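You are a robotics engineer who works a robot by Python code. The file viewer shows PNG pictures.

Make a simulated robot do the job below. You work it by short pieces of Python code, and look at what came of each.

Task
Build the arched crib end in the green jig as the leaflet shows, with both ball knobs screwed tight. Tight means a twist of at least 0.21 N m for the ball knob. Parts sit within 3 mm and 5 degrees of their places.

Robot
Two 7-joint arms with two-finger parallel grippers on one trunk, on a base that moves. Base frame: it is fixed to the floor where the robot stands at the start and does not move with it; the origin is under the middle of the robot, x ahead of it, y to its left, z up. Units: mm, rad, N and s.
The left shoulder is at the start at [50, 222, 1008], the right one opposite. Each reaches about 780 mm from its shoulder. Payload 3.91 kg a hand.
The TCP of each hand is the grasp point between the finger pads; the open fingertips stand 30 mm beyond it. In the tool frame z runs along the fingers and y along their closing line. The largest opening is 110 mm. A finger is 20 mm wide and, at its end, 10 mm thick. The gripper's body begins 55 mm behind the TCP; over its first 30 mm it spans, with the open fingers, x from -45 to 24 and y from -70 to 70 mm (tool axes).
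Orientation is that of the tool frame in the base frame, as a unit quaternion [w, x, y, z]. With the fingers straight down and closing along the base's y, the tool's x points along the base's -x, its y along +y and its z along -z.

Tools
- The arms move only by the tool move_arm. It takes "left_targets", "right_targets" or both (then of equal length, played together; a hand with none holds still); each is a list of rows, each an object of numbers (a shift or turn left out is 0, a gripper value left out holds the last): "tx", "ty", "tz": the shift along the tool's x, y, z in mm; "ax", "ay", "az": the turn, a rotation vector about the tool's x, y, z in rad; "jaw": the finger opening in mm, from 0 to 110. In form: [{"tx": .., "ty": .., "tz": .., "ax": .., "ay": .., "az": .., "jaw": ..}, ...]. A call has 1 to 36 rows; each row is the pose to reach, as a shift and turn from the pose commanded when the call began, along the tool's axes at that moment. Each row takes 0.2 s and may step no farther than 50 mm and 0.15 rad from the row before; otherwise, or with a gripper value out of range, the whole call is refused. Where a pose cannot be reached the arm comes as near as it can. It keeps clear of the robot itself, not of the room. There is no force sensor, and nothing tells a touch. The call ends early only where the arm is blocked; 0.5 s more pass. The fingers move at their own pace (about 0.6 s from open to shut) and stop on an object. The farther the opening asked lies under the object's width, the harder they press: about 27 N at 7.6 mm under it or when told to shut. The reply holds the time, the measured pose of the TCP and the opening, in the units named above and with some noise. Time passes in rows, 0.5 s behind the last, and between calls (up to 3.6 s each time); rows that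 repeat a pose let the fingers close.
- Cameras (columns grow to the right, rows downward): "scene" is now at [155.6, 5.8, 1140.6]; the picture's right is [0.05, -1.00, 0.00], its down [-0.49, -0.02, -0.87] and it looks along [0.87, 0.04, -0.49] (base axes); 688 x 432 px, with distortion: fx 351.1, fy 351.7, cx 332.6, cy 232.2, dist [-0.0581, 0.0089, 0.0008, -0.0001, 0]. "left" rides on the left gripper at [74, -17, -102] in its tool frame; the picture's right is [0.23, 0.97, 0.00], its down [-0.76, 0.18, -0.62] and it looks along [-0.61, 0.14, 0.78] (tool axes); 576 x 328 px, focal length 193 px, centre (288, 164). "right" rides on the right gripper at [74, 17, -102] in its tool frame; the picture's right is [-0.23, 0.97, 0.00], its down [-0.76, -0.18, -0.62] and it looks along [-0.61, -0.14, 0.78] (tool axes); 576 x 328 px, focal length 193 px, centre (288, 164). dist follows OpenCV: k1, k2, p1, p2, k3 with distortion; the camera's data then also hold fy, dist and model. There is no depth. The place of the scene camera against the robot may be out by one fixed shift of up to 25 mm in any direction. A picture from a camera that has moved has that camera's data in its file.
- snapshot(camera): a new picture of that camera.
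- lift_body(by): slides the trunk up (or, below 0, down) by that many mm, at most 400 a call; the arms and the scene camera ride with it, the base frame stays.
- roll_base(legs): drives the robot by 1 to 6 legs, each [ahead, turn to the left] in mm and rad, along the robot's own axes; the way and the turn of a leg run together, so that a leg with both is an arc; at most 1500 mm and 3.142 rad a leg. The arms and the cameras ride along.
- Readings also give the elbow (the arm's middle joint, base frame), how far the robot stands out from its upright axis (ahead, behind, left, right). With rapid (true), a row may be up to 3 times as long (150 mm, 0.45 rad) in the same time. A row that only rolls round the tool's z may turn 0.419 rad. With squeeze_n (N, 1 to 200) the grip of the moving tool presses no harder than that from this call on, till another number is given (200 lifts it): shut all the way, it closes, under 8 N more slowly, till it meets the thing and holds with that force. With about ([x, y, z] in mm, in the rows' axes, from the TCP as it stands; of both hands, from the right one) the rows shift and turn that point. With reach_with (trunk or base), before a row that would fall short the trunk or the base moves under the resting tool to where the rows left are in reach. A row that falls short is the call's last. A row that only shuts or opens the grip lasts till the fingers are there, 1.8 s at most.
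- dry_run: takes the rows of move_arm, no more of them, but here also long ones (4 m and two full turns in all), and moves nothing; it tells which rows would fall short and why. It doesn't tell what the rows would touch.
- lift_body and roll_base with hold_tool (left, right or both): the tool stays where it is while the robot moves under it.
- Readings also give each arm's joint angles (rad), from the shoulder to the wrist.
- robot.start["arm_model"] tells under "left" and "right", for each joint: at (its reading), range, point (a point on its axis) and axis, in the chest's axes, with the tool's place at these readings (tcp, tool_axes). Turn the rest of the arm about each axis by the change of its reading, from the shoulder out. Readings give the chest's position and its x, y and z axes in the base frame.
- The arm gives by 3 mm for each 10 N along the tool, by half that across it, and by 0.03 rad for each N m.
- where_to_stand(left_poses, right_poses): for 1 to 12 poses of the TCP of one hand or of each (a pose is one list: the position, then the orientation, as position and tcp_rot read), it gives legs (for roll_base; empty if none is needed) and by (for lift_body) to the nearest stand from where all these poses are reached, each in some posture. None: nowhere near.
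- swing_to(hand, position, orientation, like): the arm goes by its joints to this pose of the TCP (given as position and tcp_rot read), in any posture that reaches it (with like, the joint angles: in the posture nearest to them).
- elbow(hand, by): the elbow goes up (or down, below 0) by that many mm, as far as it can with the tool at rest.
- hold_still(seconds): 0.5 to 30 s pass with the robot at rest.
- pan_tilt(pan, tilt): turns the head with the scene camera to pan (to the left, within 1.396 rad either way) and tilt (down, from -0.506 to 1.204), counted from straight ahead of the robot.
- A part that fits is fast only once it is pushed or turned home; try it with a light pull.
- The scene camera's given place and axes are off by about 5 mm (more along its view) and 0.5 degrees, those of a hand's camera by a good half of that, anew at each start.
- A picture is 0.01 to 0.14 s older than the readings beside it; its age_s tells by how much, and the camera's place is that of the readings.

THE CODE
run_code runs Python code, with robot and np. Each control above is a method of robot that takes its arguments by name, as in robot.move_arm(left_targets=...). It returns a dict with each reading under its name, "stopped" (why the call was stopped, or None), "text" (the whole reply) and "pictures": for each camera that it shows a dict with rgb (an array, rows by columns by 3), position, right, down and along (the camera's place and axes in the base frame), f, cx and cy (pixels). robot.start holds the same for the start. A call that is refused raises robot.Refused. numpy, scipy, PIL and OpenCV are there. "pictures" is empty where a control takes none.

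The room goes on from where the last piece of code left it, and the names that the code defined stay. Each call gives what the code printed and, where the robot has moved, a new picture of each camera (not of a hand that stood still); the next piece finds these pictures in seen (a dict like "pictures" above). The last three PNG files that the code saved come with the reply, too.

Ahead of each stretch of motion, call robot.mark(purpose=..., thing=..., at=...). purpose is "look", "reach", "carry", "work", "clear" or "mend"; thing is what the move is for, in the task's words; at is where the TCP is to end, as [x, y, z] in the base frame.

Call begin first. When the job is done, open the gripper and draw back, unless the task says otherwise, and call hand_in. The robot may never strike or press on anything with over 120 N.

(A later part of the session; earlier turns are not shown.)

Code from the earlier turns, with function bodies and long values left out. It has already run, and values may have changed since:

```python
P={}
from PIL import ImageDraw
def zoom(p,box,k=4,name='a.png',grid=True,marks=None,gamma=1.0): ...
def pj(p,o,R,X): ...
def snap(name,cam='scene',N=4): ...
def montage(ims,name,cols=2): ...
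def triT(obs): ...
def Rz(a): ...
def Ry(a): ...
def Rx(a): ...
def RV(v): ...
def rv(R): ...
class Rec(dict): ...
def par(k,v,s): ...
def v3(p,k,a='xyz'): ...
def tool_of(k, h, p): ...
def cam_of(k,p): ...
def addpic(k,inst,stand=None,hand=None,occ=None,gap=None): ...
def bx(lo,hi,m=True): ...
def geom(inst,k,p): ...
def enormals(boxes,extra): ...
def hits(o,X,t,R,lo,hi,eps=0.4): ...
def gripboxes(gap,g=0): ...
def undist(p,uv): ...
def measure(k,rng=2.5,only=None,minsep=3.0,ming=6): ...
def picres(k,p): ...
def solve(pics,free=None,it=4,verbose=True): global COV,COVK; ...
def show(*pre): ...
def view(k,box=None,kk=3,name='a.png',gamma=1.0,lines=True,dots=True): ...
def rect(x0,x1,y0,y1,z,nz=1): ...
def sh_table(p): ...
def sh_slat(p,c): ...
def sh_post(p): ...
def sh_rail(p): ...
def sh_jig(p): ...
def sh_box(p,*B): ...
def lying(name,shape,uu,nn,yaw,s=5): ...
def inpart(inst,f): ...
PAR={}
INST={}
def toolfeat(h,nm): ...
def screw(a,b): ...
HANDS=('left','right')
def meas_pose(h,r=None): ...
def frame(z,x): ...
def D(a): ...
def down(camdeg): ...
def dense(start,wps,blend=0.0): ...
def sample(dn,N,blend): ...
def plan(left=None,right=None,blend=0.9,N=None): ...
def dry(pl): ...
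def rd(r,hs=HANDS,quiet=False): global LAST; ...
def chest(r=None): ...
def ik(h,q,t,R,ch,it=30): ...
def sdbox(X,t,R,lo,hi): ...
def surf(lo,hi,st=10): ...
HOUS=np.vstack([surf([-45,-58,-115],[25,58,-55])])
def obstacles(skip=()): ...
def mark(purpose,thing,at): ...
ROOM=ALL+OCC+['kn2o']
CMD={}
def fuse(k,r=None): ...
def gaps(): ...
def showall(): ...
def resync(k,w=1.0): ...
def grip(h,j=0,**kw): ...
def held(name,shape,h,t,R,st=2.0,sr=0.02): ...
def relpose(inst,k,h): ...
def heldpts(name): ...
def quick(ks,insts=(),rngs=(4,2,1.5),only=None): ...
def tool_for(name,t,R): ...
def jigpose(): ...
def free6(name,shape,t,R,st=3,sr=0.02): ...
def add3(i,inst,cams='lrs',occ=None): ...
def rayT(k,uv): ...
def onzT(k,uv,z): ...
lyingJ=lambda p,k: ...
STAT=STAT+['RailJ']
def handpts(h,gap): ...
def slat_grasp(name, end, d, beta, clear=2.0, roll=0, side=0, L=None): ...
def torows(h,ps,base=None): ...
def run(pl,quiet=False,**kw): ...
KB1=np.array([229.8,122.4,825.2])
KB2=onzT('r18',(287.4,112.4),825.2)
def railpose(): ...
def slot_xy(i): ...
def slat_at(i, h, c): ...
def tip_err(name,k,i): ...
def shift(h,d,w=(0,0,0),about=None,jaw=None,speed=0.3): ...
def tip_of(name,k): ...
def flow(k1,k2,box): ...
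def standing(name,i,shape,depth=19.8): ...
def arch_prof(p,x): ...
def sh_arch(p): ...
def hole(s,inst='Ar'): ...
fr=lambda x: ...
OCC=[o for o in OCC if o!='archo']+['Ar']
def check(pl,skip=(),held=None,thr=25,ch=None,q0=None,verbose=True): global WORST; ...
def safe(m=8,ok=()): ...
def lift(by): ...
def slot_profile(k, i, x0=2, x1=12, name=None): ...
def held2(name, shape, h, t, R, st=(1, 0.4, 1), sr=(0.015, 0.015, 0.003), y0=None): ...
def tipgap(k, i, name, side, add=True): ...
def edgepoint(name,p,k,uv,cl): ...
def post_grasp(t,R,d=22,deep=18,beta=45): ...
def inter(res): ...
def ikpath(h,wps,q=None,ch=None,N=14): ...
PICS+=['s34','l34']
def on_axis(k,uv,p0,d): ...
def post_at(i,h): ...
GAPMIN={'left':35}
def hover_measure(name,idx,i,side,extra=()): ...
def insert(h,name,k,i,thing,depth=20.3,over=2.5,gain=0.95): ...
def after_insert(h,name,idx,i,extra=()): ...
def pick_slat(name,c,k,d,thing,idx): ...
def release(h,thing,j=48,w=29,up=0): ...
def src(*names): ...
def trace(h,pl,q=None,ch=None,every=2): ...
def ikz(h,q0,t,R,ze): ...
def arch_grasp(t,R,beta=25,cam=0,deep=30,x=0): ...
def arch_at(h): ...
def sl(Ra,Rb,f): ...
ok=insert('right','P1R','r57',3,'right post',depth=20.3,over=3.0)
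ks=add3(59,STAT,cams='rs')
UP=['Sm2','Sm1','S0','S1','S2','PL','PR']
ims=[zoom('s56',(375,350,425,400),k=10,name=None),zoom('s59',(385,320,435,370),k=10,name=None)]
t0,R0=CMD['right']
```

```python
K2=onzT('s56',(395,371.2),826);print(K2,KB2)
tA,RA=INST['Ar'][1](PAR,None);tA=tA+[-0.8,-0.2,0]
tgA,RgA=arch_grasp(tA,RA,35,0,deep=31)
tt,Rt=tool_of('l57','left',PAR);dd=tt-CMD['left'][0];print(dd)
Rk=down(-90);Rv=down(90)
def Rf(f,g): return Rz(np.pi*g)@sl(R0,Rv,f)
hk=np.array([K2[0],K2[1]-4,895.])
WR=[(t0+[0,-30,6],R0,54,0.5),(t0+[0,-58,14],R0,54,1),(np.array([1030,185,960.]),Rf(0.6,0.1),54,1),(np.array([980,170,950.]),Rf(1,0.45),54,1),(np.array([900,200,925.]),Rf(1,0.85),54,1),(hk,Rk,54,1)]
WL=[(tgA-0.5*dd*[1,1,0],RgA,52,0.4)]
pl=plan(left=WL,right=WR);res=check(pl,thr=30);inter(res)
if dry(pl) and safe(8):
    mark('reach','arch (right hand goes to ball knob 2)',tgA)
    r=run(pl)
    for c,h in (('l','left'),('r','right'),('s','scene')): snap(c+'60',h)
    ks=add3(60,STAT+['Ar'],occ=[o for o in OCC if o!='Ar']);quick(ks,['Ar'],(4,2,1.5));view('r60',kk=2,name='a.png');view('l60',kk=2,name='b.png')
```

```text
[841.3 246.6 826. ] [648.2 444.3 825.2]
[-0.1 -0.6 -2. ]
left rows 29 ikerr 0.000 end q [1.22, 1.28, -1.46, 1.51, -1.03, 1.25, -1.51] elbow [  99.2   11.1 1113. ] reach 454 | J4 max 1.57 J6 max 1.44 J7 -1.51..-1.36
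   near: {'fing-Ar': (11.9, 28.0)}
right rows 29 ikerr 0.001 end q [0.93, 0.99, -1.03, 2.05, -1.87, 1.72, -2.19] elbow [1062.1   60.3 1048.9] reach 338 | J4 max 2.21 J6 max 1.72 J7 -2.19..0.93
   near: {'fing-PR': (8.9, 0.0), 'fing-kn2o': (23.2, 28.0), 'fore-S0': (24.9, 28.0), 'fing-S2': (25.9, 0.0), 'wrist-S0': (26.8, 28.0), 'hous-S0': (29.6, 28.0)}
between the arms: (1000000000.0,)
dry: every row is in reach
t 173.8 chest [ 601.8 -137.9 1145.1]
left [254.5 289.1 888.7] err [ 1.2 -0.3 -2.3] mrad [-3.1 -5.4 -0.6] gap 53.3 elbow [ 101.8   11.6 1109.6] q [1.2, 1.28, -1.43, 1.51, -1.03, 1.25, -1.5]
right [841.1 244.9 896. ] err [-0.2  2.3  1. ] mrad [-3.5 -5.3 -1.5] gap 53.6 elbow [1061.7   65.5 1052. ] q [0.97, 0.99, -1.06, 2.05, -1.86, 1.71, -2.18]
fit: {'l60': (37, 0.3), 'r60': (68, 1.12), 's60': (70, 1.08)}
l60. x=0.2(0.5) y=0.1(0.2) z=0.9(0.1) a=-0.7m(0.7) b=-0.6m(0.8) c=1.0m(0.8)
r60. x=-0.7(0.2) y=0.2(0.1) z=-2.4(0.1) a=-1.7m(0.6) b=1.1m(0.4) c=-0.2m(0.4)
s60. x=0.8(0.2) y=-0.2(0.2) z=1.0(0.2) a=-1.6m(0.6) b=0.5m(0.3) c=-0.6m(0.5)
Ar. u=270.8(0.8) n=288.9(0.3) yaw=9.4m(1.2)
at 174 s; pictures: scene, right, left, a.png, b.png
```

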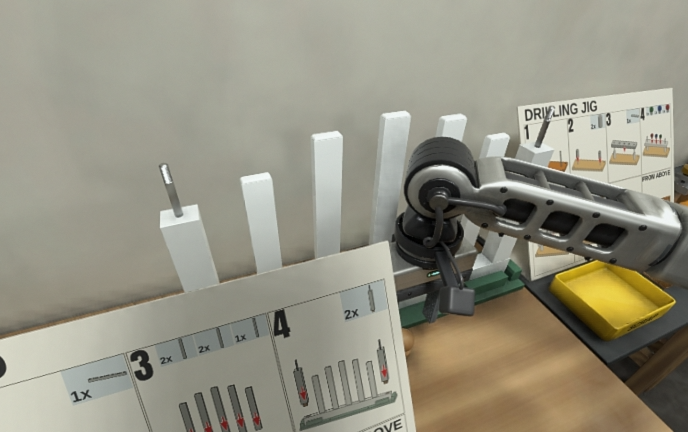

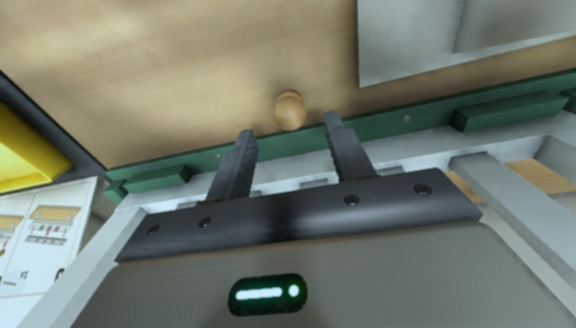

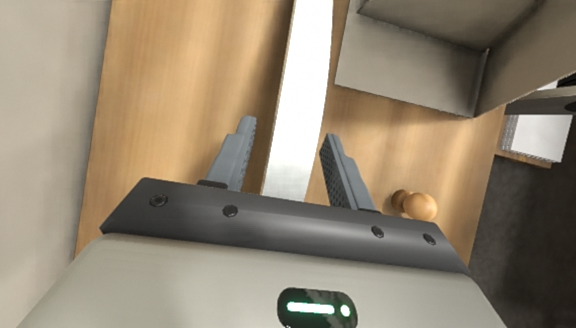

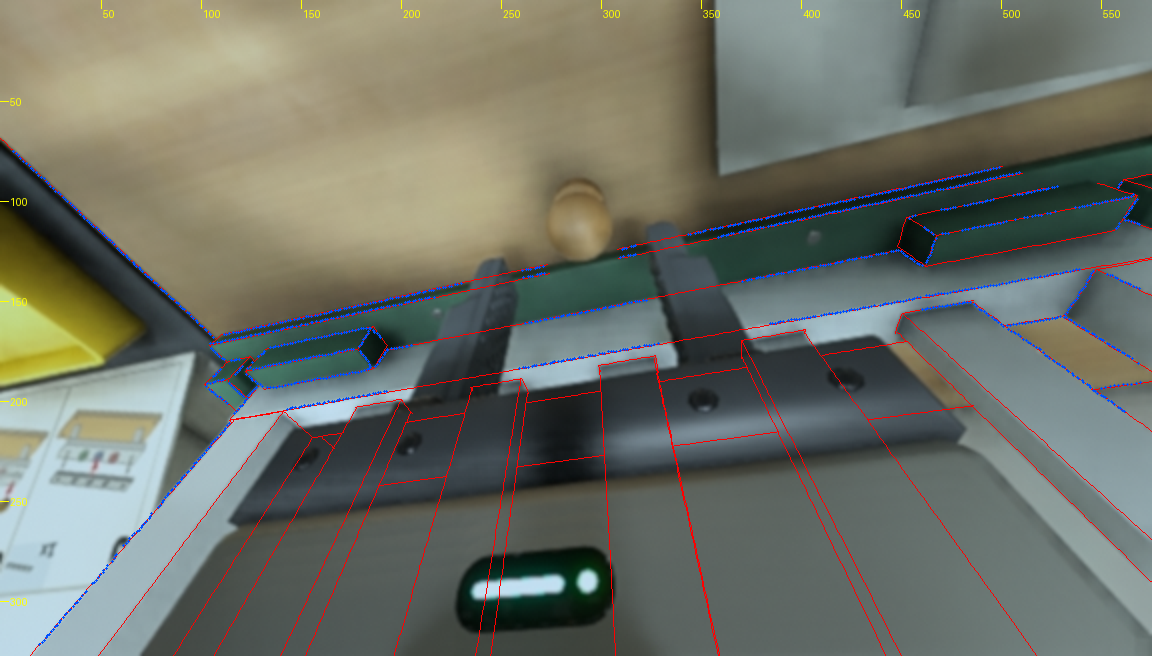

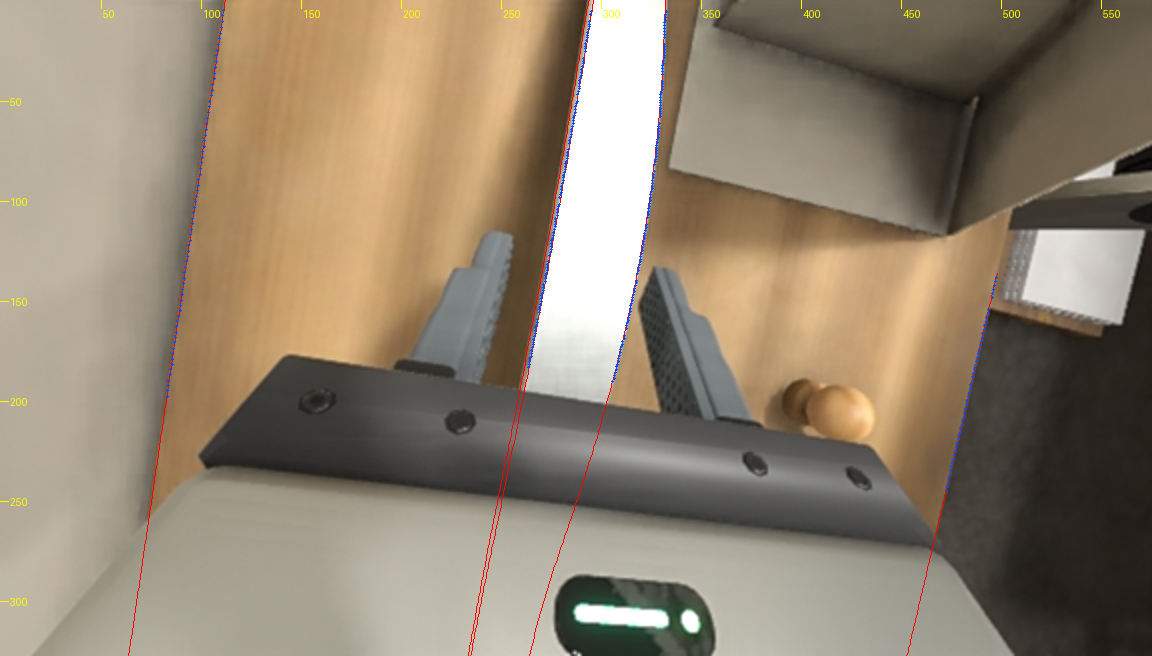

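```python
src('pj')
from scipy.ndimage import map_coordinates,gaussian_filter
def ballring(k,c,r=16,N=72):
    o,R=cam_of(k,PAR);v=c-o;d=np.linalg.norm(v);v/=d;e1=np.cross(v,R[:,1]);e1/=np.linalg.norm(e1);e2=np.cross(v,e1)
    th=np.linspace(0,2*np.pi,N,endpoint=False);cc=c-v*r*r/d;rr=r*np.sqrt(1-r*r/d/d)
    return pj(k,cc+rr*(np.outer(np.cos(th),e1)+np.outer(np.sin(th),e2)))
def circ(c,r,ax=(0,0,1),N=48):
    ax=np.array(ax,float);e1=np.cross(ax,[0,1,0.01]);e1/=np.linalg.norm(e1);e2=np.cross(ax,e1);th=np.linspace(0,2*np.pi,N,endpoint=False)
    return c+r*(np.outer(np.cos(th),e1)+np.outer(np.sin(th),e2))
def over(k,box,kk,curves,name=None,gamma=1.0):
    im=zoom(k,box,k=kk,name=None,gamma=gamma);d=ImageDraw.Draw(im)
    for uv in curves:
        for u,v in uv:
            X=(u-box[0]+.5)*kk;Y=(v-box[1]+.5)*kk;d.ellipse([X-1,Y-1,X+1,Y+1],fill=(255,0,0))
    if name: im.save(name)
    return im
def knobcurves(k,c,ax=(0,0,1)):
    ax=np.array(ax,float);return [ballring(k,c,16,36),pj(k,circ(c-31*ax,14.25,ax,32))]
K2=triT([('s56',(395,371.2)),('r60',(289.3,113.3))]) if False else onzT('r60',(289.3,113.3),826)
K1=onzT('l60',(420,206),826);print(K2,K1,KB1)
montage([over('r60',(260,80,320,140),10,knobcurves('r60',K2)),over('l60',(385,175,445,235),10,knobcurves('l60',K1)),over('s56',(365,345,425,405),10,knobcurves('s56',K2))],'a.png',cols=3)
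```

```text
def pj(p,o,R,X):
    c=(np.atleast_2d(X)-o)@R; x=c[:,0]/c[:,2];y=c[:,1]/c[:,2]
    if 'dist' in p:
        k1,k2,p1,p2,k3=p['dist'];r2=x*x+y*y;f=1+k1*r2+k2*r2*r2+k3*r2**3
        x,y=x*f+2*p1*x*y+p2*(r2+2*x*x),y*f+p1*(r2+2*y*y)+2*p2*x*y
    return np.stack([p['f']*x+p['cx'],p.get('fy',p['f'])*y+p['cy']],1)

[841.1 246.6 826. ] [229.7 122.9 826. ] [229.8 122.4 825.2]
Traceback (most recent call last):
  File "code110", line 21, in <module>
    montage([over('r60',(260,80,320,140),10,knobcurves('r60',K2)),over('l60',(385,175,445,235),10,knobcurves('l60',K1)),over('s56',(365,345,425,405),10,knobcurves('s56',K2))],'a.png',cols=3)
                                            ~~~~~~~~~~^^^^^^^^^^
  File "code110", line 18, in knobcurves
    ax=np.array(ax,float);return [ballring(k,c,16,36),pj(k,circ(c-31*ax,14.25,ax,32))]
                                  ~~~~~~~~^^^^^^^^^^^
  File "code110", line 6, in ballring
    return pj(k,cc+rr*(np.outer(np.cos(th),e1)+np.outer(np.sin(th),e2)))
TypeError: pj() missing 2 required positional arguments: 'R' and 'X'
at 174 s; pictures: none, as the robot has not moved
```

```python
def pjk(k,X):
    o,R=cam_of(k,PAR);return pj(P[k],o,R,X)
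def ballring(k,c,r=16,N=72):
    o,R=cam_of(k,PAR);v=c-o;d=np.linalg.norm(v);v/=d;e1=np.cross(v,R[:,1]);e1/=np.linalg.norm(e1);e2=np.cross(v,e1)
    th=np.linspace(0,2*np.pi,N,endpoint=False);cc=c-v*r*r/d;rr=r*np.sqrt(1-r*r/d/d)
    return pjk(k,cc+rr*(np.outer(np.cos(th),e1)+np.outer(np.sin(th),e2)))
def knobcurves(k,c,ax=(0,0,1)):
    ax=np.array(ax,float);return [ballring(k,c,16,36),pjk(k,circ(c-31*ax,14.25,ax,32))]
montage([over('r60',(265,80,315,140),10,knobcurves('r60',K2)),over('l60',(388,175,443,235),10,knobcurves('l60',K1)),over('s56',(370,345,420,405),10,knobcurves('s56',K2))],'a.png',cols=3)
```

```text
at 174 s; pictures: a.png
```

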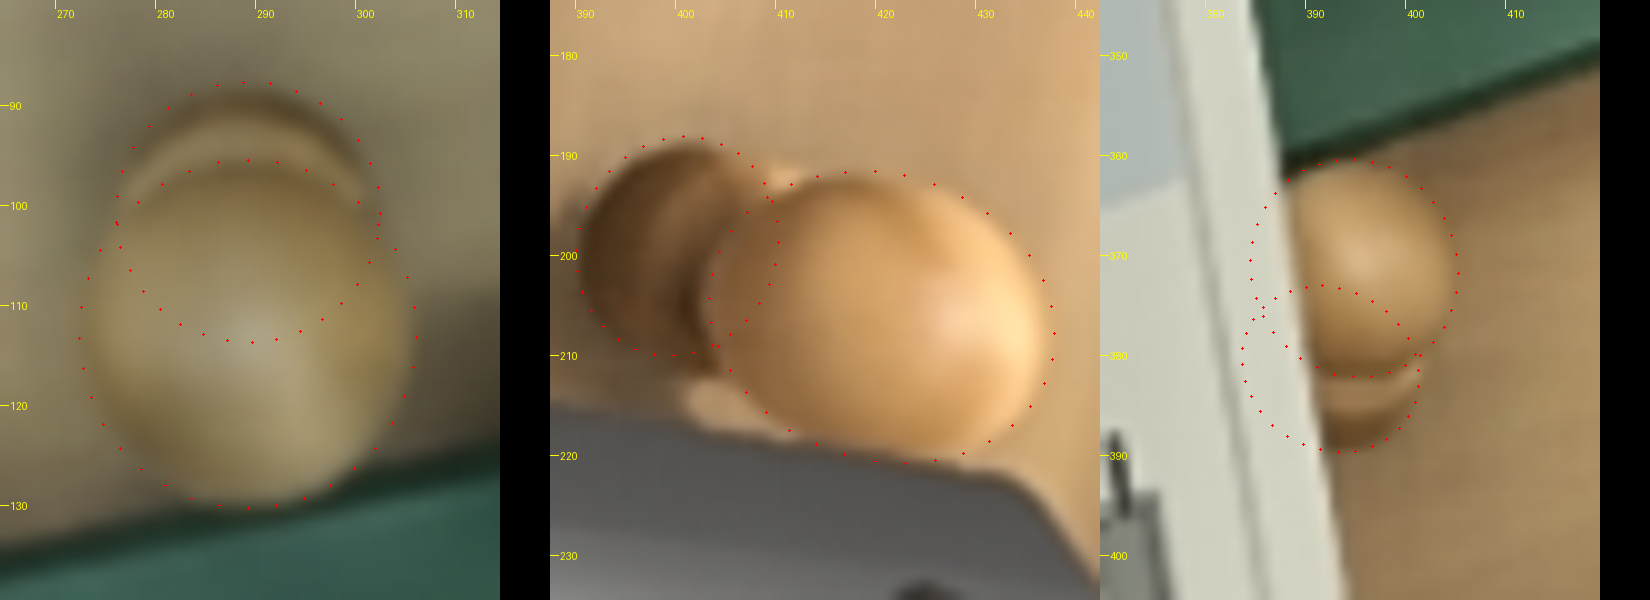

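```python
K2=np.array([841.1,246.8,826.])
tt,Rt=tool_of('r60','right',PAR);dd=tt-CMD['right'][0];da=rv(Rt@CMD['right'][1].T);print(dd,da*1000)
tg=K2+[0,0,10]-0.7*dd*[1,1,0];Rg=RV(-0.5*da)@Rk
pl=plan(right=[(tg,Rg,48,0.35)]);res=check(pl,thr=25)
if safe(4):
    mark('reach','ball knob 2',tg)
    r=run(pl)
    r=run({h:[(CMD[h][0],CMD[h][1],0)] for h in HANDS},quiet=True)
    for c,h in (('l','left'),('r','right'),('s','scene')): snap(c+'61',h)
    ks=add3(61,STAT+['Ar'],occ=[o for o in OCC if o!='Ar']);quick(ks,['Ar'],(4,2,1.5));view('l61',kk=2,name='b.png')
    over('r61',(230,80,350,200),8,knobcurves('r61',K2),'a.png')
```

```text
[-0.4  1.7  0.6] [-2.7 -4.1 -1.4]
right rows 5 ikerr 0.000 end q [0.87, 0.97, -1.13, 1.98, -1.98, 1.57, -2.22] elbow [1059.7   56.2 1032.9] reach 355 | J4 max 2.05 J6 max 1.69 J7 -2.22..-2.19
   near: {'fing-kn2o': (7.3, 4.0), 'fing-tab': (10.9, 4.0), 'fore-S0': (22.2, 4.0), 'fing-J': (22.3, 4.0), 'wrist-S0': (24.0, 4.0)}
t 175.1 chest [ 601.8 -137.8 1145.1]
right [841.9 246.7 835.4] err [ 0.5  1.1 -0.6] mrad [-0.4 -6.5 -4.2] gap 48.3 elbow [1053.9   59.2 1030.5] q [0.87, 0.97, -1.13, 1.98, -1.98, 1.58, -2.22]
left [254.2 289.  888.8] err [ 1.  -0.4 -2.2] mrad [-1.4 -4.4 -0.1] gap 28.4
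right [841.9 247.  835.5] err [ 0.5  1.4 -0.5] mrad [ 4.5 -3.6 -4.7] gap 28.4
fit: {'l61': (30, 0.25), 'r61': (53, 0.97), 's61': (103, 1.18)}
l61. x=0.2(0.5) y=-0.0(0.3) z=1.0(0.1) a=-0.4m(0.8) b=-0.3m(0.8) c=1.1m(0.8)
r61. x=-0.4(0.2) y=-0.2(0.1) z=-2.5(0.1) a=0.4m(0.8) b=0.0m(0.5) c=0.5m(0.5)
s61. x=0.9(0.2) y=-0.3(0.2) z=1.0(0.2) a=-1.8m(0.5) b=0.8m(0.3) c=-0.7m(0.4)
Ar. u=271.0(0.9) n=289.1(0.3) yaw=9.7m(1.5)
at 176 s; pictures: scene, right, left, b.png, a.png
```

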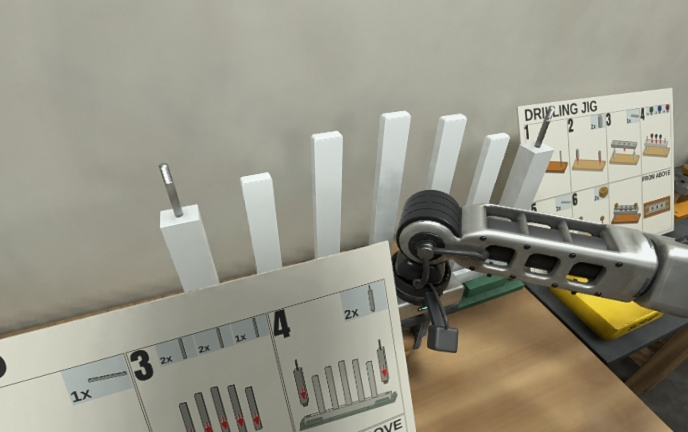

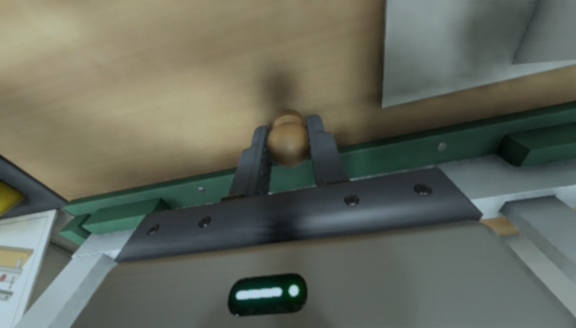

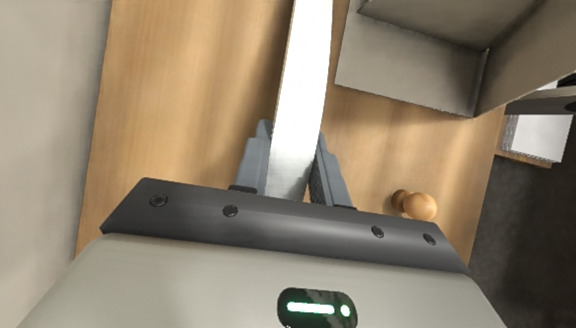

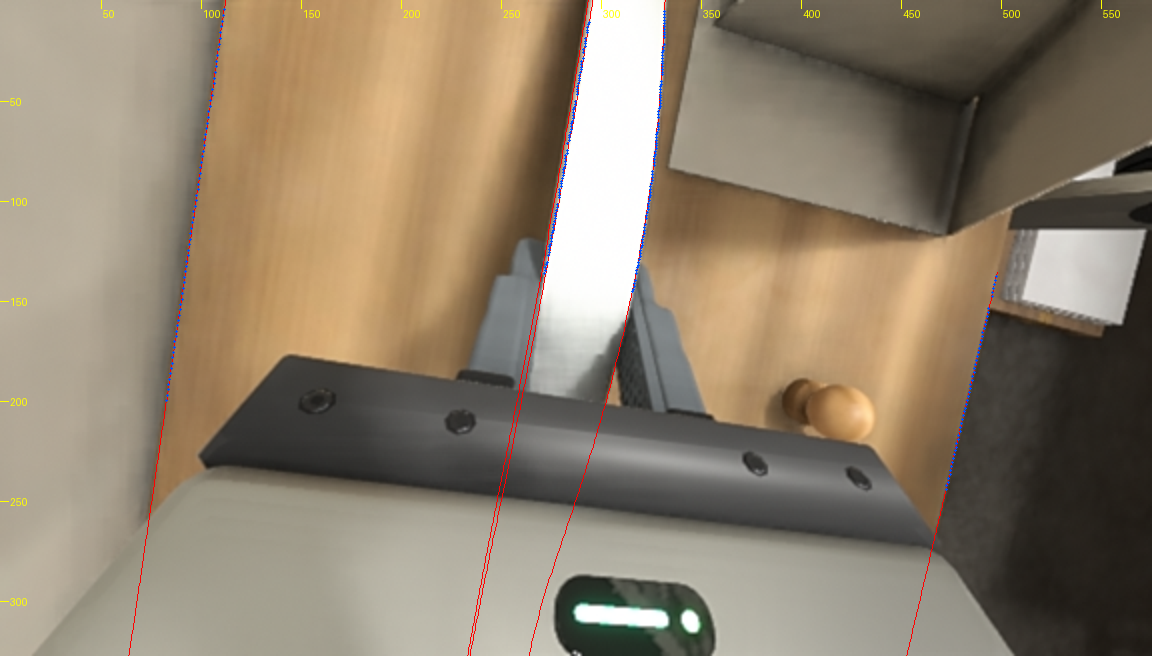

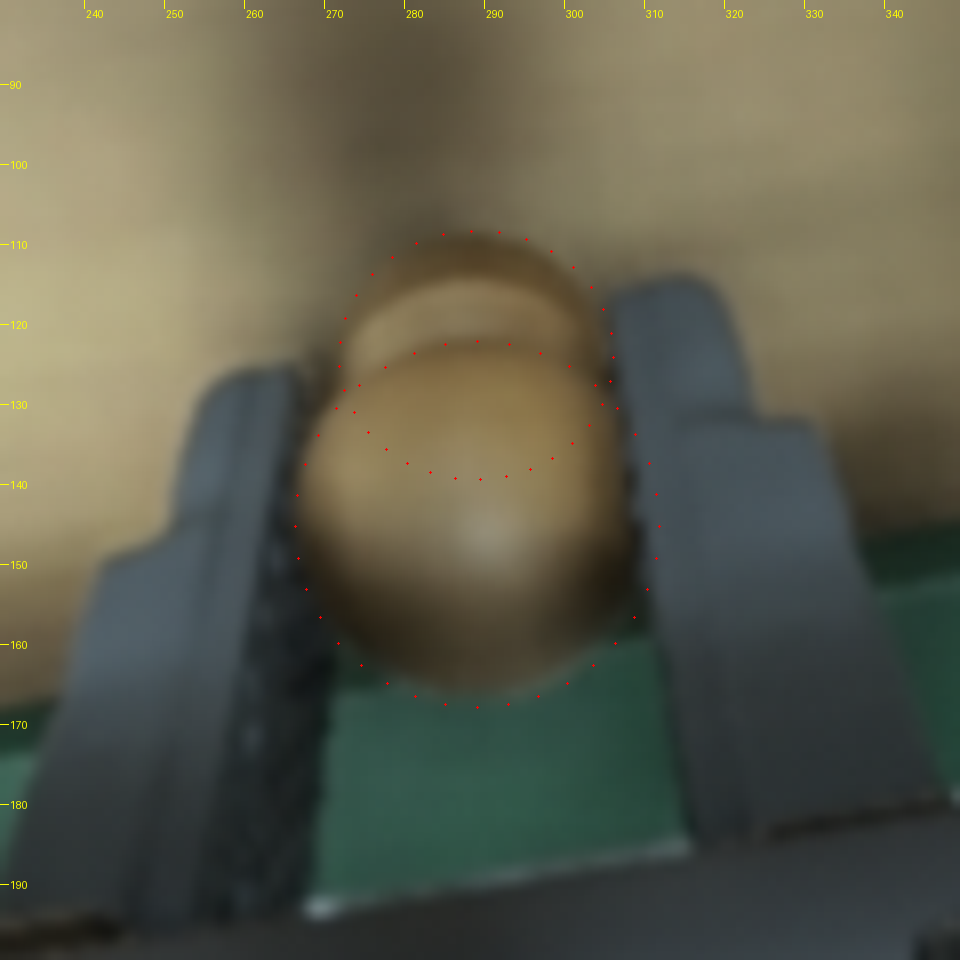

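```python
a,b=relpose('Ar','l61','left');print(a,b)
held2('ArL',('arch',),'left',a,b,st=(1.5,0.4,0.7),sr=(0.01,0.01,0.003))
tt,Rt=tool_of('r61','right',PAR);KREL={'right':Rt.T@(K2+[0.4,-0.5,0]-tt)};print(KREL)
ROOM.remove('Ar');OCC.remove('Ar');ROOM.remove('kn2o');OCC.remove('kn2o');GAPMIN['left']=28;GAPMIN['right']=28
KP=np.vstack([circ(np.array([0,0,z]),r,N=12) for z,r in ((-5,3),(0,12),(10,16),(20,12),(41,14.3))])
print(INST['ArL'][1](PAR,'l61'))
mark('carry','arch (right hand carries ball knob 2)',tool_for('ArL',*arch_at(67))[0])
r=lift(85)
for c,h in (('l','left'),('r','right'),('s','scene')): snap(c+'62',h)
ks=add3(62,STAT+['ArL']);quick(ks,['ArL'],(4,2,1.5));view('l62',kk=2,name='b.png')
t,R=INST['ArL'][1](PAR,'l62');print(t,rv(R)*1000)
```

```text
[-41.   -0.4  87.5] [[ 0.8  0.   0.6]
 [-0.  -1.   0. ]
 [ 0.6 -0.  -0.8]]
{'right': array([ 0.3, -0.1, 10.4])}
(array([271. , 289.2, 795. ]), array([[ 1., -0., -0.],
       [ 0.,  1.,  0.],
       [ 0., -0.,  1.]]))
t 177.5 chest [ 601.2 -138.3 1232. ]
left [254.3 288.8 973.2] err [ 1.  -0.7 -2.8] mrad [-2.8 -0.8 -2.3] gap 28.4 elbow [ 102.8   12.8 1200.2] q [1.22, 1.28, -1.46, 1.51, -1.02, 1.24, -1.51]
right [842.  247.1 919.9] err [ 0.7  1.5 -1.1] mrad [ 2.5 -3.1 -4.7] gap 28.4 elbow [1060.3   55.9 1116.8] q [0.86, 0.97, -1.12, 1.98, -1.99, 1.57, -2.22]
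fit: {'l62': (30, 0.35), 'r62': (89, 0.86), 's62': (101, 0.86)}
l62. x=-0.3(0.5) y=0.6(0.2) z=1.3(0.2) a=1.7m(0.7) b=1.2m(0.9) c=0.8m(0.8)
r62. x=-1.6(0.1) y=0.7(0.1) z=-1.8(0.1) a=0.4m(0.6) b=0.9m(0.4) c=0.4m(0.3)
s62. x=0.8(0.2) y=0.1(0.3) z=1.0(0.2) a=-1.3m(0.5) b=0.3m(0.3) c=-1.2m(0.4)
ArL. x=-0.9(0.7) y=-0.3(0.1) z=0.7(0.3) a=2.1m(3.7) b=0.1m(1.9) c=1.3m(1.4)
[269.8 288.6 879.6] [-1.8  2.4  7.9]
at 178 s; pictures: scene, right, left, b.png
```

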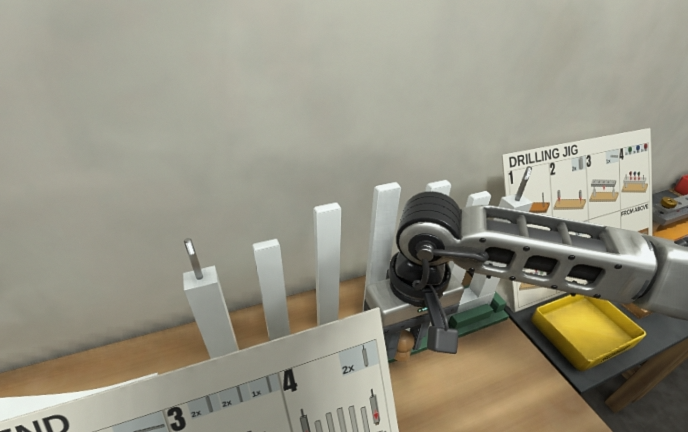

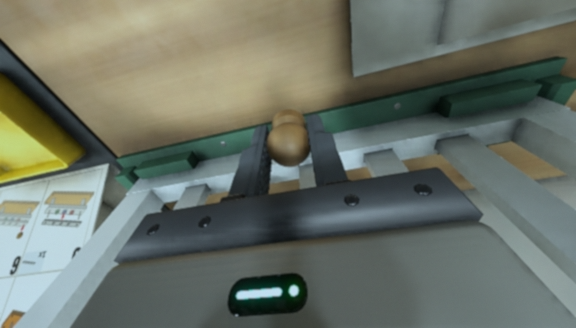

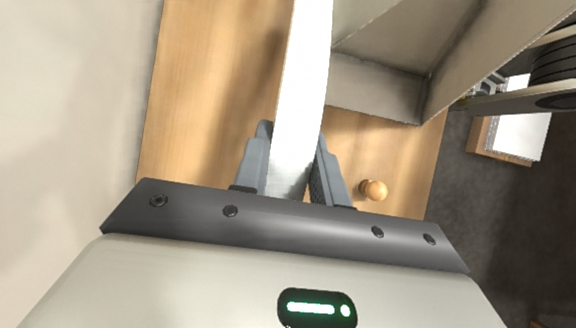

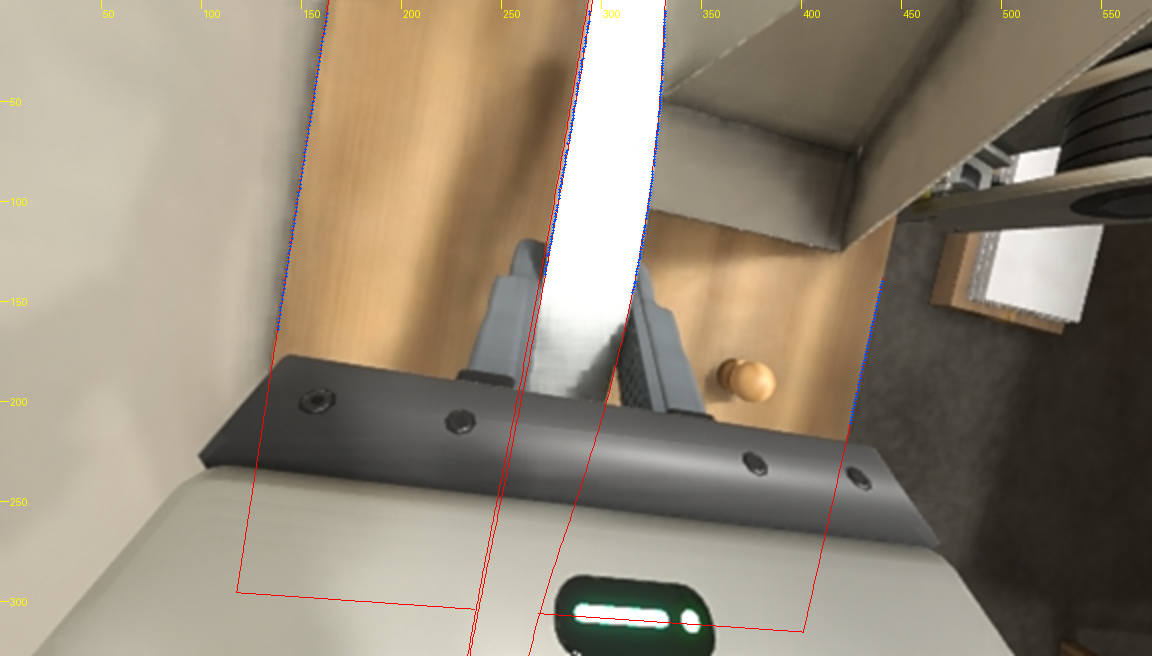

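```python
th,Rh=tool_for('ArL',*arch_at(68));print(th)
tl,Rl=CMD['left'];t0,R0=CMD['right']
WL=[(np.array([262,287,1130.]),Rl,0,1),(np.array([380,282,th[2]+10]),sl(Rl,Rh,0.5),0,1),(np.array([720,285,th[2]+10]),Rh,0,1),(th+[-15,-8,6],Rh,0,0.7),(th,Rh,0,0.35)]
WR=[(np.array([880,215,970.]),R0,0,1),(np.array([1050,205,1090.]),R0,0,1),(np.array([1135,245,1165.]),R0,0,1),(np.array([1145,312,1172.]),R0,0,0.6)]
pl=plan(left=WL,right=WR);res=check(pl,held={'left':heldpts('ArL'),'right':KP},thr=35);inter(res);dry(pl)
for i in range(0,len(pl['left']),3): print(i,pl['left'][i][0],pl['right'][i][0])
```

```text
[ 815.1  322.8 1210.4]
left rows 19 ikerr 0.000 end q [1.8, -0.19, -1.41, 0.94, -1.22, 1.23, -0.42] elbow [ 456.2  192.4 1299.4] reach 541 | J4 max 1.79 J6 max 1.57 J7 -1.47..-0.25
   near: {'held-PL': (12.1, 18.0), 'held-PR': (12.8, 18.0), 'held-S0': (18.3, 10.0), 'held-S1': (24.2, 13.5), 'held-Sm1': (25.3, 8.5)}
right rows 19 ikerr 0.166 end q [2.01, 1.26, -1.75, 1.29, -1.54, 1.82, -3.0] elbow [1100.9   11.6 1276.1] reach 492 | J4 max 2.13 J6 max 1.91 J7 -3.00..-2.23
   near: {'fore-S0': (27.6, 0.0), 'wrist-S0': (29.4, 0.0), 'hous-S0': (31.9, 0.0), 'hous-S1': (32.8, 0.0)}
between the arms: (34.5, 'held', 'fing', 18.0)
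dry: right hand would fall short: row 14, 15, 16, 17, 18, 19 (row 14: joint 7 at its end (1 is at the shoulder); short by 26.0 mm and 0.0 rad; another posture of the arm reaches the last pose; with reach_with the robot looks for a place from which the rows are in reach)
0 [254.4 289.2 995.1] [848.  240.4 929.4]
3 [ 271.3  286.8 1126.9] [903.5 214.3 986. ]
6 [ 374.1  282.6 1210.3] [ 973.4  209.5 1035.9]
9 [ 508.3  283.1 1220.4] [1042.8  208.4 1086. ]
12 [ 646.   284.3 1220.4] [1105.5  231.1 1139. ]
15 [ 761.7  300.5 1218.4] [1138.9  271.3 1167.7]
18 [ 815.1  322.8 1210.4] [1145.  312. 1172.]
at 178 s; pictures: scene
```

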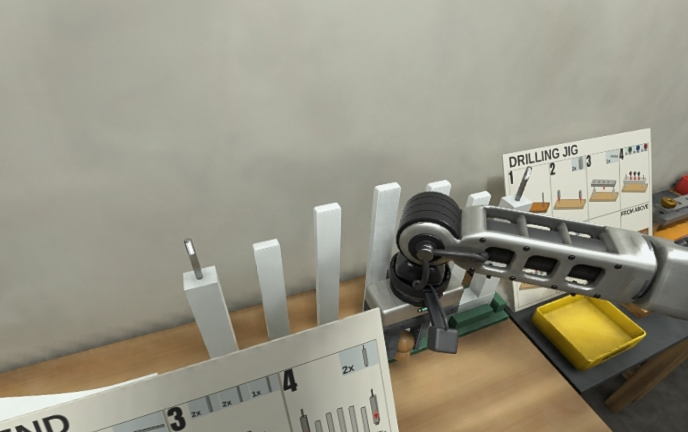

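```python
Rw=down(-116)
WL=[(np.array([262,287,1130.]),Rl,0,0.85),(np.array([380,282,th[2]+10]),sl(Rl,Rh,0.5),0,0.85),(np.array([720,285,th[2]+10]),Rh,0,0.85),(th+[-15,-8,6],Rh,0,0.55),(th,Rh,0,0.25)]
WR=[(np.array([880,215,970.]),R0,0,1),(np.array([1050,205,1090.]),sl(R0,Rw,0.7),0,1),(np.array([1140,245,1165.]),Rw,0,1),(np.array([1155,305,1168.]),Rw,0,0.6)]
pl=plan(left=WL,right=WR);res=check(pl,held={'left':heldpts('ArL'),'right':KP},thr=35);gi=inter(res)
if dry(pl) and safe(11) and gi>20:
    mark('carry','arch (right hand carries ball knob 2)',th)
    r=run(pl)
    for c,h in (('l','left'),('r','right'),('s','scene')): snap(c+'63',h)
    ks=add3(63,STAT+['ArL']);quick(ks,['ArL'],(5,3,2,1.5));view('l63',kk=2,name='b.png');view('r63',kk=2,name='c.png');view('s63',(130,40,600,340),kk=3,name='a.png')
```

```text
left rows 23 ikerr 0.001 end q [1.8, -0.19, -1.41, 0.94, -1.22, 1.23, -0.42] elbow [ 456.3  192.3 1299.5] reach 541 | J4 max 1.79 J6 max 1.57 J7 -1.48..-0.25
   near: {'held-PL': (12.1, 22.0), 'held-PR': (12.8, 22.0), 'held-S0': (18.3, 12.0), 'held-S1': (25.1, 17.5), 'held-Sm1': (25.3, 10.0)}
right rows 23 ikerr 0.001 end q [1.59, 1.15, -1.09, 1.03, -1.84, 1.99, -2.87] elbow [1088.2   48.2 1244.2] reach 530 | J4 max 2.13 J6 max 2.01 J7 -2.87..-2.23
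   near: {'fore-S0': (26.5, 0.0), 'wrist-S0': (28.4, 0.0), 'hous-S0': (30.9, 0.0), 'hous-S1': (31.7, 0.0)}
between the arms: (42.2, 'held', 'fing', 22.0)
dry: every row is in reach
t 182.8 chest [ 601.2 -138.3 1235.9]
left [ 815.2  321.  1208.5] err [ 0.1 -1.8 -1.9] mrad [-4.3 -2.7 -0.3] gap 28.4 elbow [ 455.3  193.2 1298.3] q [1.78, -0.19, -1.41, 0.95, -1.23, 1.22, -0.41]
right [1154.1  306.3 1170.4] err [-0.9  1.3  2.4] mrad [ 3.4 -6.4 -2. ] gap 28.4 elbow [1088.1   48.  1248.9] q [1.61, 1.16, -1.13, 1.04, -1.81, 1.98, -2.86]
fit: {'l63': (42, 0.52), 'r63': (49, 0.74), 's63': (239, 0.53)}
l63. x=-0.4(0.3) y=-0.4(0.2) z=-0.3(0.2) a=-0.9m(0.5) b=-0.2m(0.6) c=-0.4m(0.6)
r63. x=-0.7(0.1) y=1.2(0.2) z=-1.9(0.2) a=2.2m(0.5) b=1.4m(0.5) c=1.6m(0.8)
s63. x=0.8(0.2) y=-0.0(0.2) z=0.9(0.2) a=-1.4m(0.4) b=0.2m(0.3) c=-1.0m(0.3)
ArL. x=-1.1(0.3) y=-0.2(0.1) z=1.3(0.2) a=1.7m(1.1) b=0.8m(0.8) c=-0.2m(0.7)
at 183 s; pictures: scene, right, left, b.png, c.png, a.png
```

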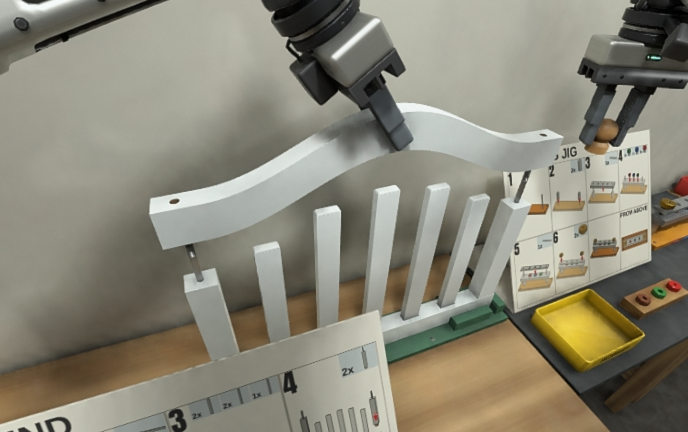

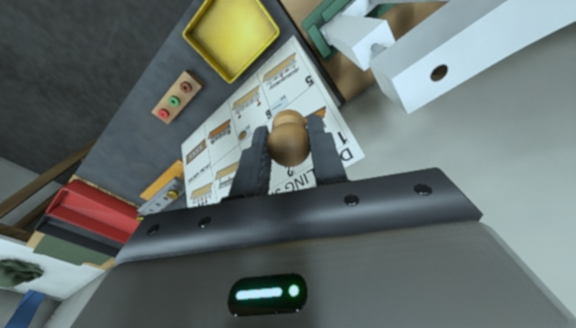

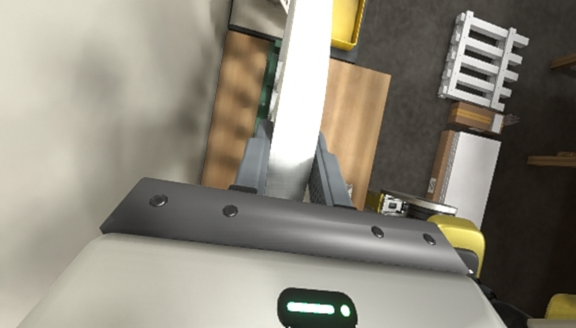

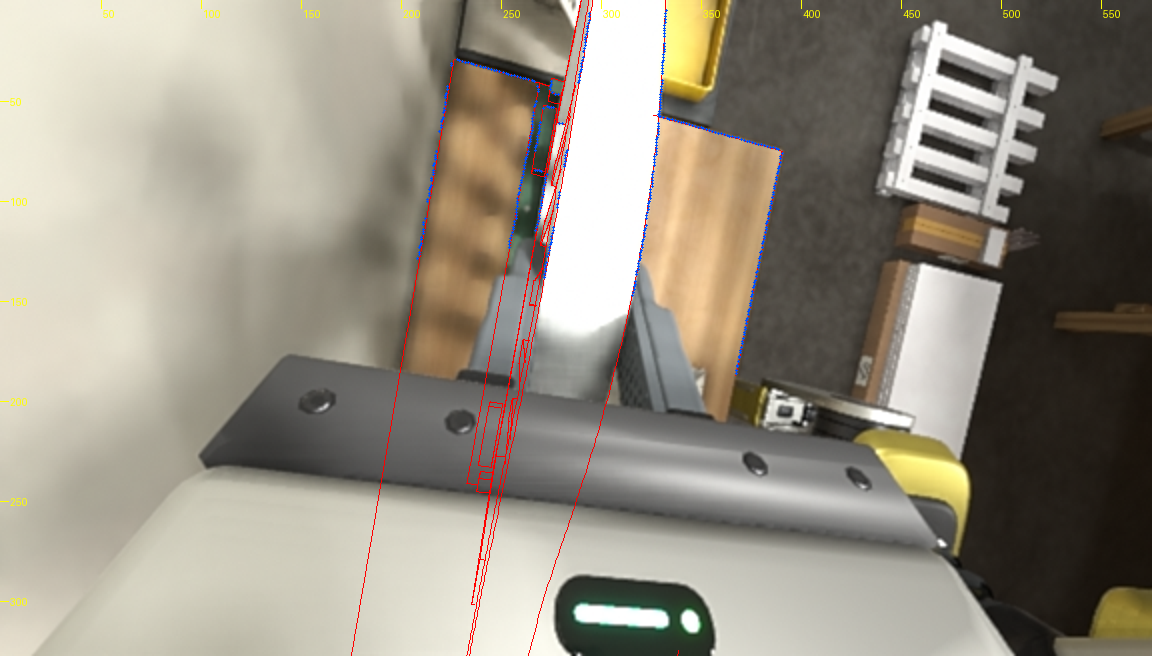

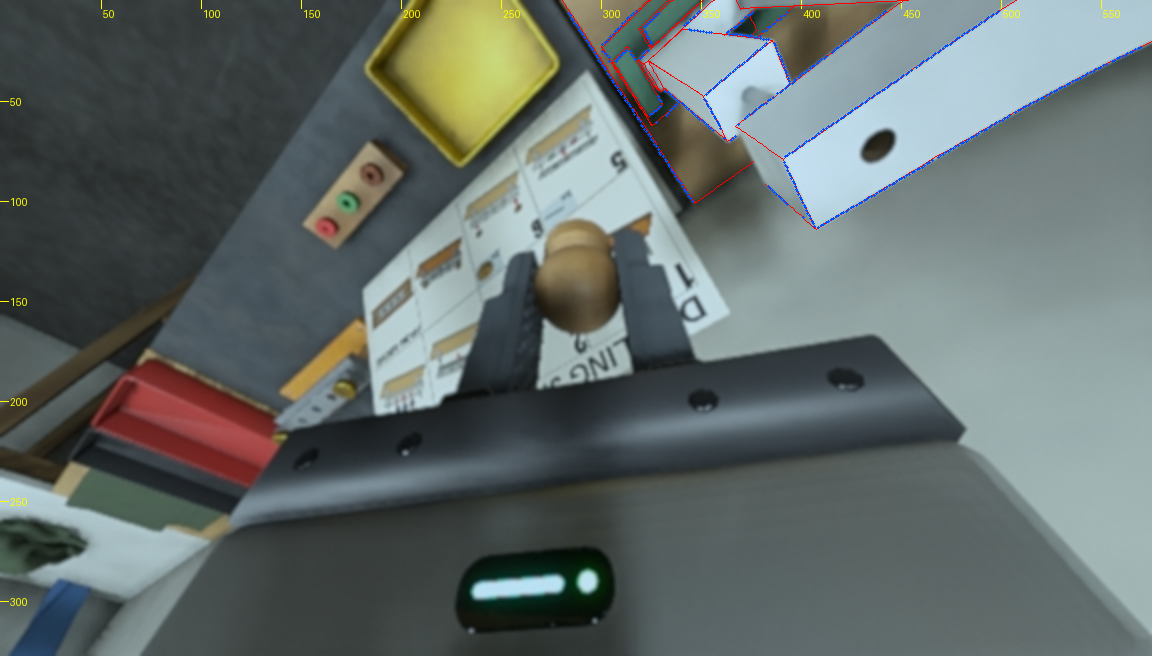

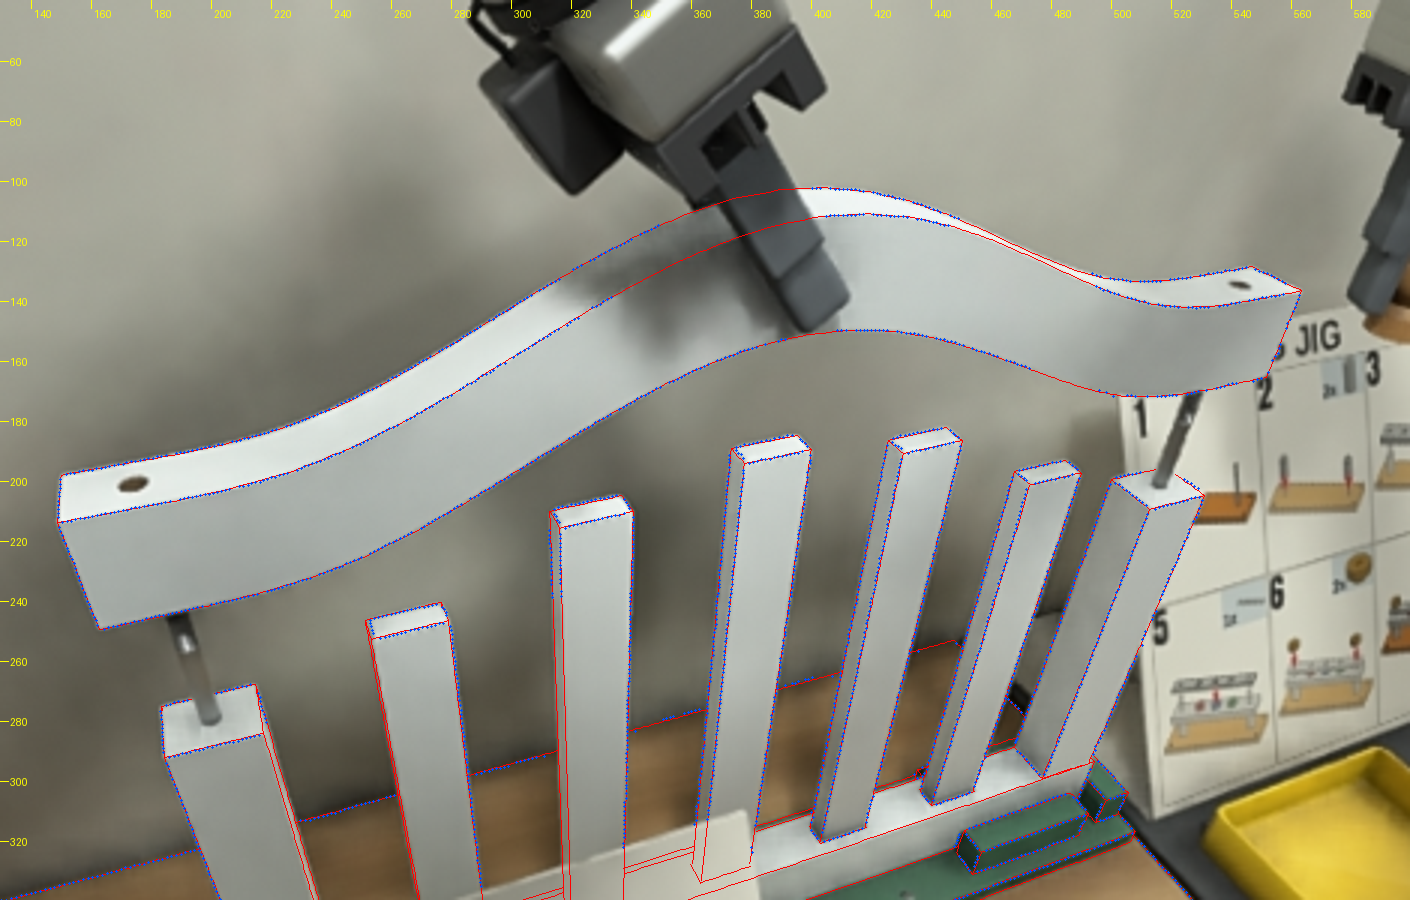

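```python
quick(ks,['ArL']+UP,(2,1.5))
def stud(nm,k=None,L=55):
    t,R=INST[nm][1](PAR,k);return t+R@np.array([-PAR['post.L']/2-L,0,PAR['post.h']/2])
def slattop(nm,k=None):
    t,R=INST[nm][1](PAR,k);c=INST[nm][0][1];return t+R@np.array([-PAR['slat.L'+c]/2,0,PAR['slat.t']/2])
def arch_err(name,k):
    t,R=INST[name][1](PAR,k);out={}
    for s,nm in ((-1,'PL'),(1,'PR')):
        out[nm]=t+R@np.array([s*PAR['arch.hx'],0,0])-stud(nm)
    print('hole - stud tip: L',out['PL'],'R',out['PR'],' tilt',rv(R@railpose()[1].T)*1000)
    print('slat tops in arch frame:',[np.round(R.T@(slattop(nm)-t)-[i*PAR['rail.p'],0,0],1) for i,nm in zip(range(-2,3),UP)])
    return out
arch_err('ArL','l63')
tA_,RA_=INST['ArL'][1](PAR,'l63')
hR=tA_+RA_@np.array([PAR['arch.hx'],0,PAR['arch.t6']]);hL=tA_+RA_@np.array([-PAR['arch.hx'],0,PAR['arch.t6']])
montage([over('r63',(355,30,455,95),8,[pjk('r63',circ(hR,4.5,N=20)),pjk('r63',circ(stud('PR',L=0),4,N=16))]),over('s63',(150,185,230,290),7,[pjk('s63',circ(hL,4.5,N=16)),pjk('s63',circ(stud('PL',L=0),4,N=16)),pjk('s63',circ(stud('PL',L=45),4,N=16))])],'a.png')
```

```text
fit: {'l63': (42, 0.51), 'r63': (48, 0.58), 's63': (238, 0.5)}
l63. x=-0.4(0.3) y=-0.6(0.2) z=-0.3(0.3) a=-0.5m(0.5) b=-0.3m(0.6) c=-0.3m(0.6)
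r63. x=-1.1(0.2) y=1.1(0.2) z=-1.7(0.2) a=2.2m(0.6) b=1.1m(0.6) c=1.7m(0.8)
s63. x=0.4(0.3) y=-0.4(0.3) z=0.7(0.3) a=-1.0m(0.5) b=-0.7m(0.4) c=-0.6m(0.5)
ArL. x=-1.3(0.4) y=-0.2(0.1) z=1.3(0.2) a=1.3m(1.1) b=0.1m(0.8) c=0.1m(0.7)
Sm2. x=0.2(0.2) y=-0.2(0.4) z=-0.6(0.4) a=0.4m(1.1) b=0.4m(1.0) c=1.8m(15.0)
Sm1. x=-0.4(0.3) y=0.2(0.4) z=0.0(0.4) a=0.0m(1.1) b=-0.1m(0.9) c=14.6m(11.8)
S0. x=0.2(0.3) y=-0.1(0.4) z=-0.0(0.4) a=-0.0m(1.1) b=-0.1m(0.9) c=4.6m(9.4)
S1. x=-0.0(0.3) y=0.2(0.4) z=0.4(0.3) a=-0.4m(1.0) b=-0.1m(1.0) c=-5.2m(8.6)
S2. x=0.1(0.4) y=0.1(0.3) z=0.3(0.3) a=-0.2m(1.0) b=0.1m(1.0) c=-6.8m(8.1)
PL. x=-0.1(0.2) y=-0.1(0.4) z=0.6(0.4) a=0.3m(1.1) b=0.2m(1.0) c=-8.3m(9.7)
PR. x=-0.6(0.2) y=-0.3(0.2) z=0.9(0.2) a=0.3m(0.9) b=-0.1m(0.8) c=-0.5m(5.2)
hole - stud tip: L [-0.  -2.  10.6] R [-0.1 -2.6 11.4]  tilt [-8.3 -2.6 -1.9]
slat tops in arch frame: [array([  0.6,   2.2, -39.7]), array([ 0. ,  2.6, -7.4]), array([0.6, 2.4, 4.1]), array([ 0.3,  3. , -7.8]), array([  0.4,   3.3, -40.6])]
at 183 s; pictures: a.png
```

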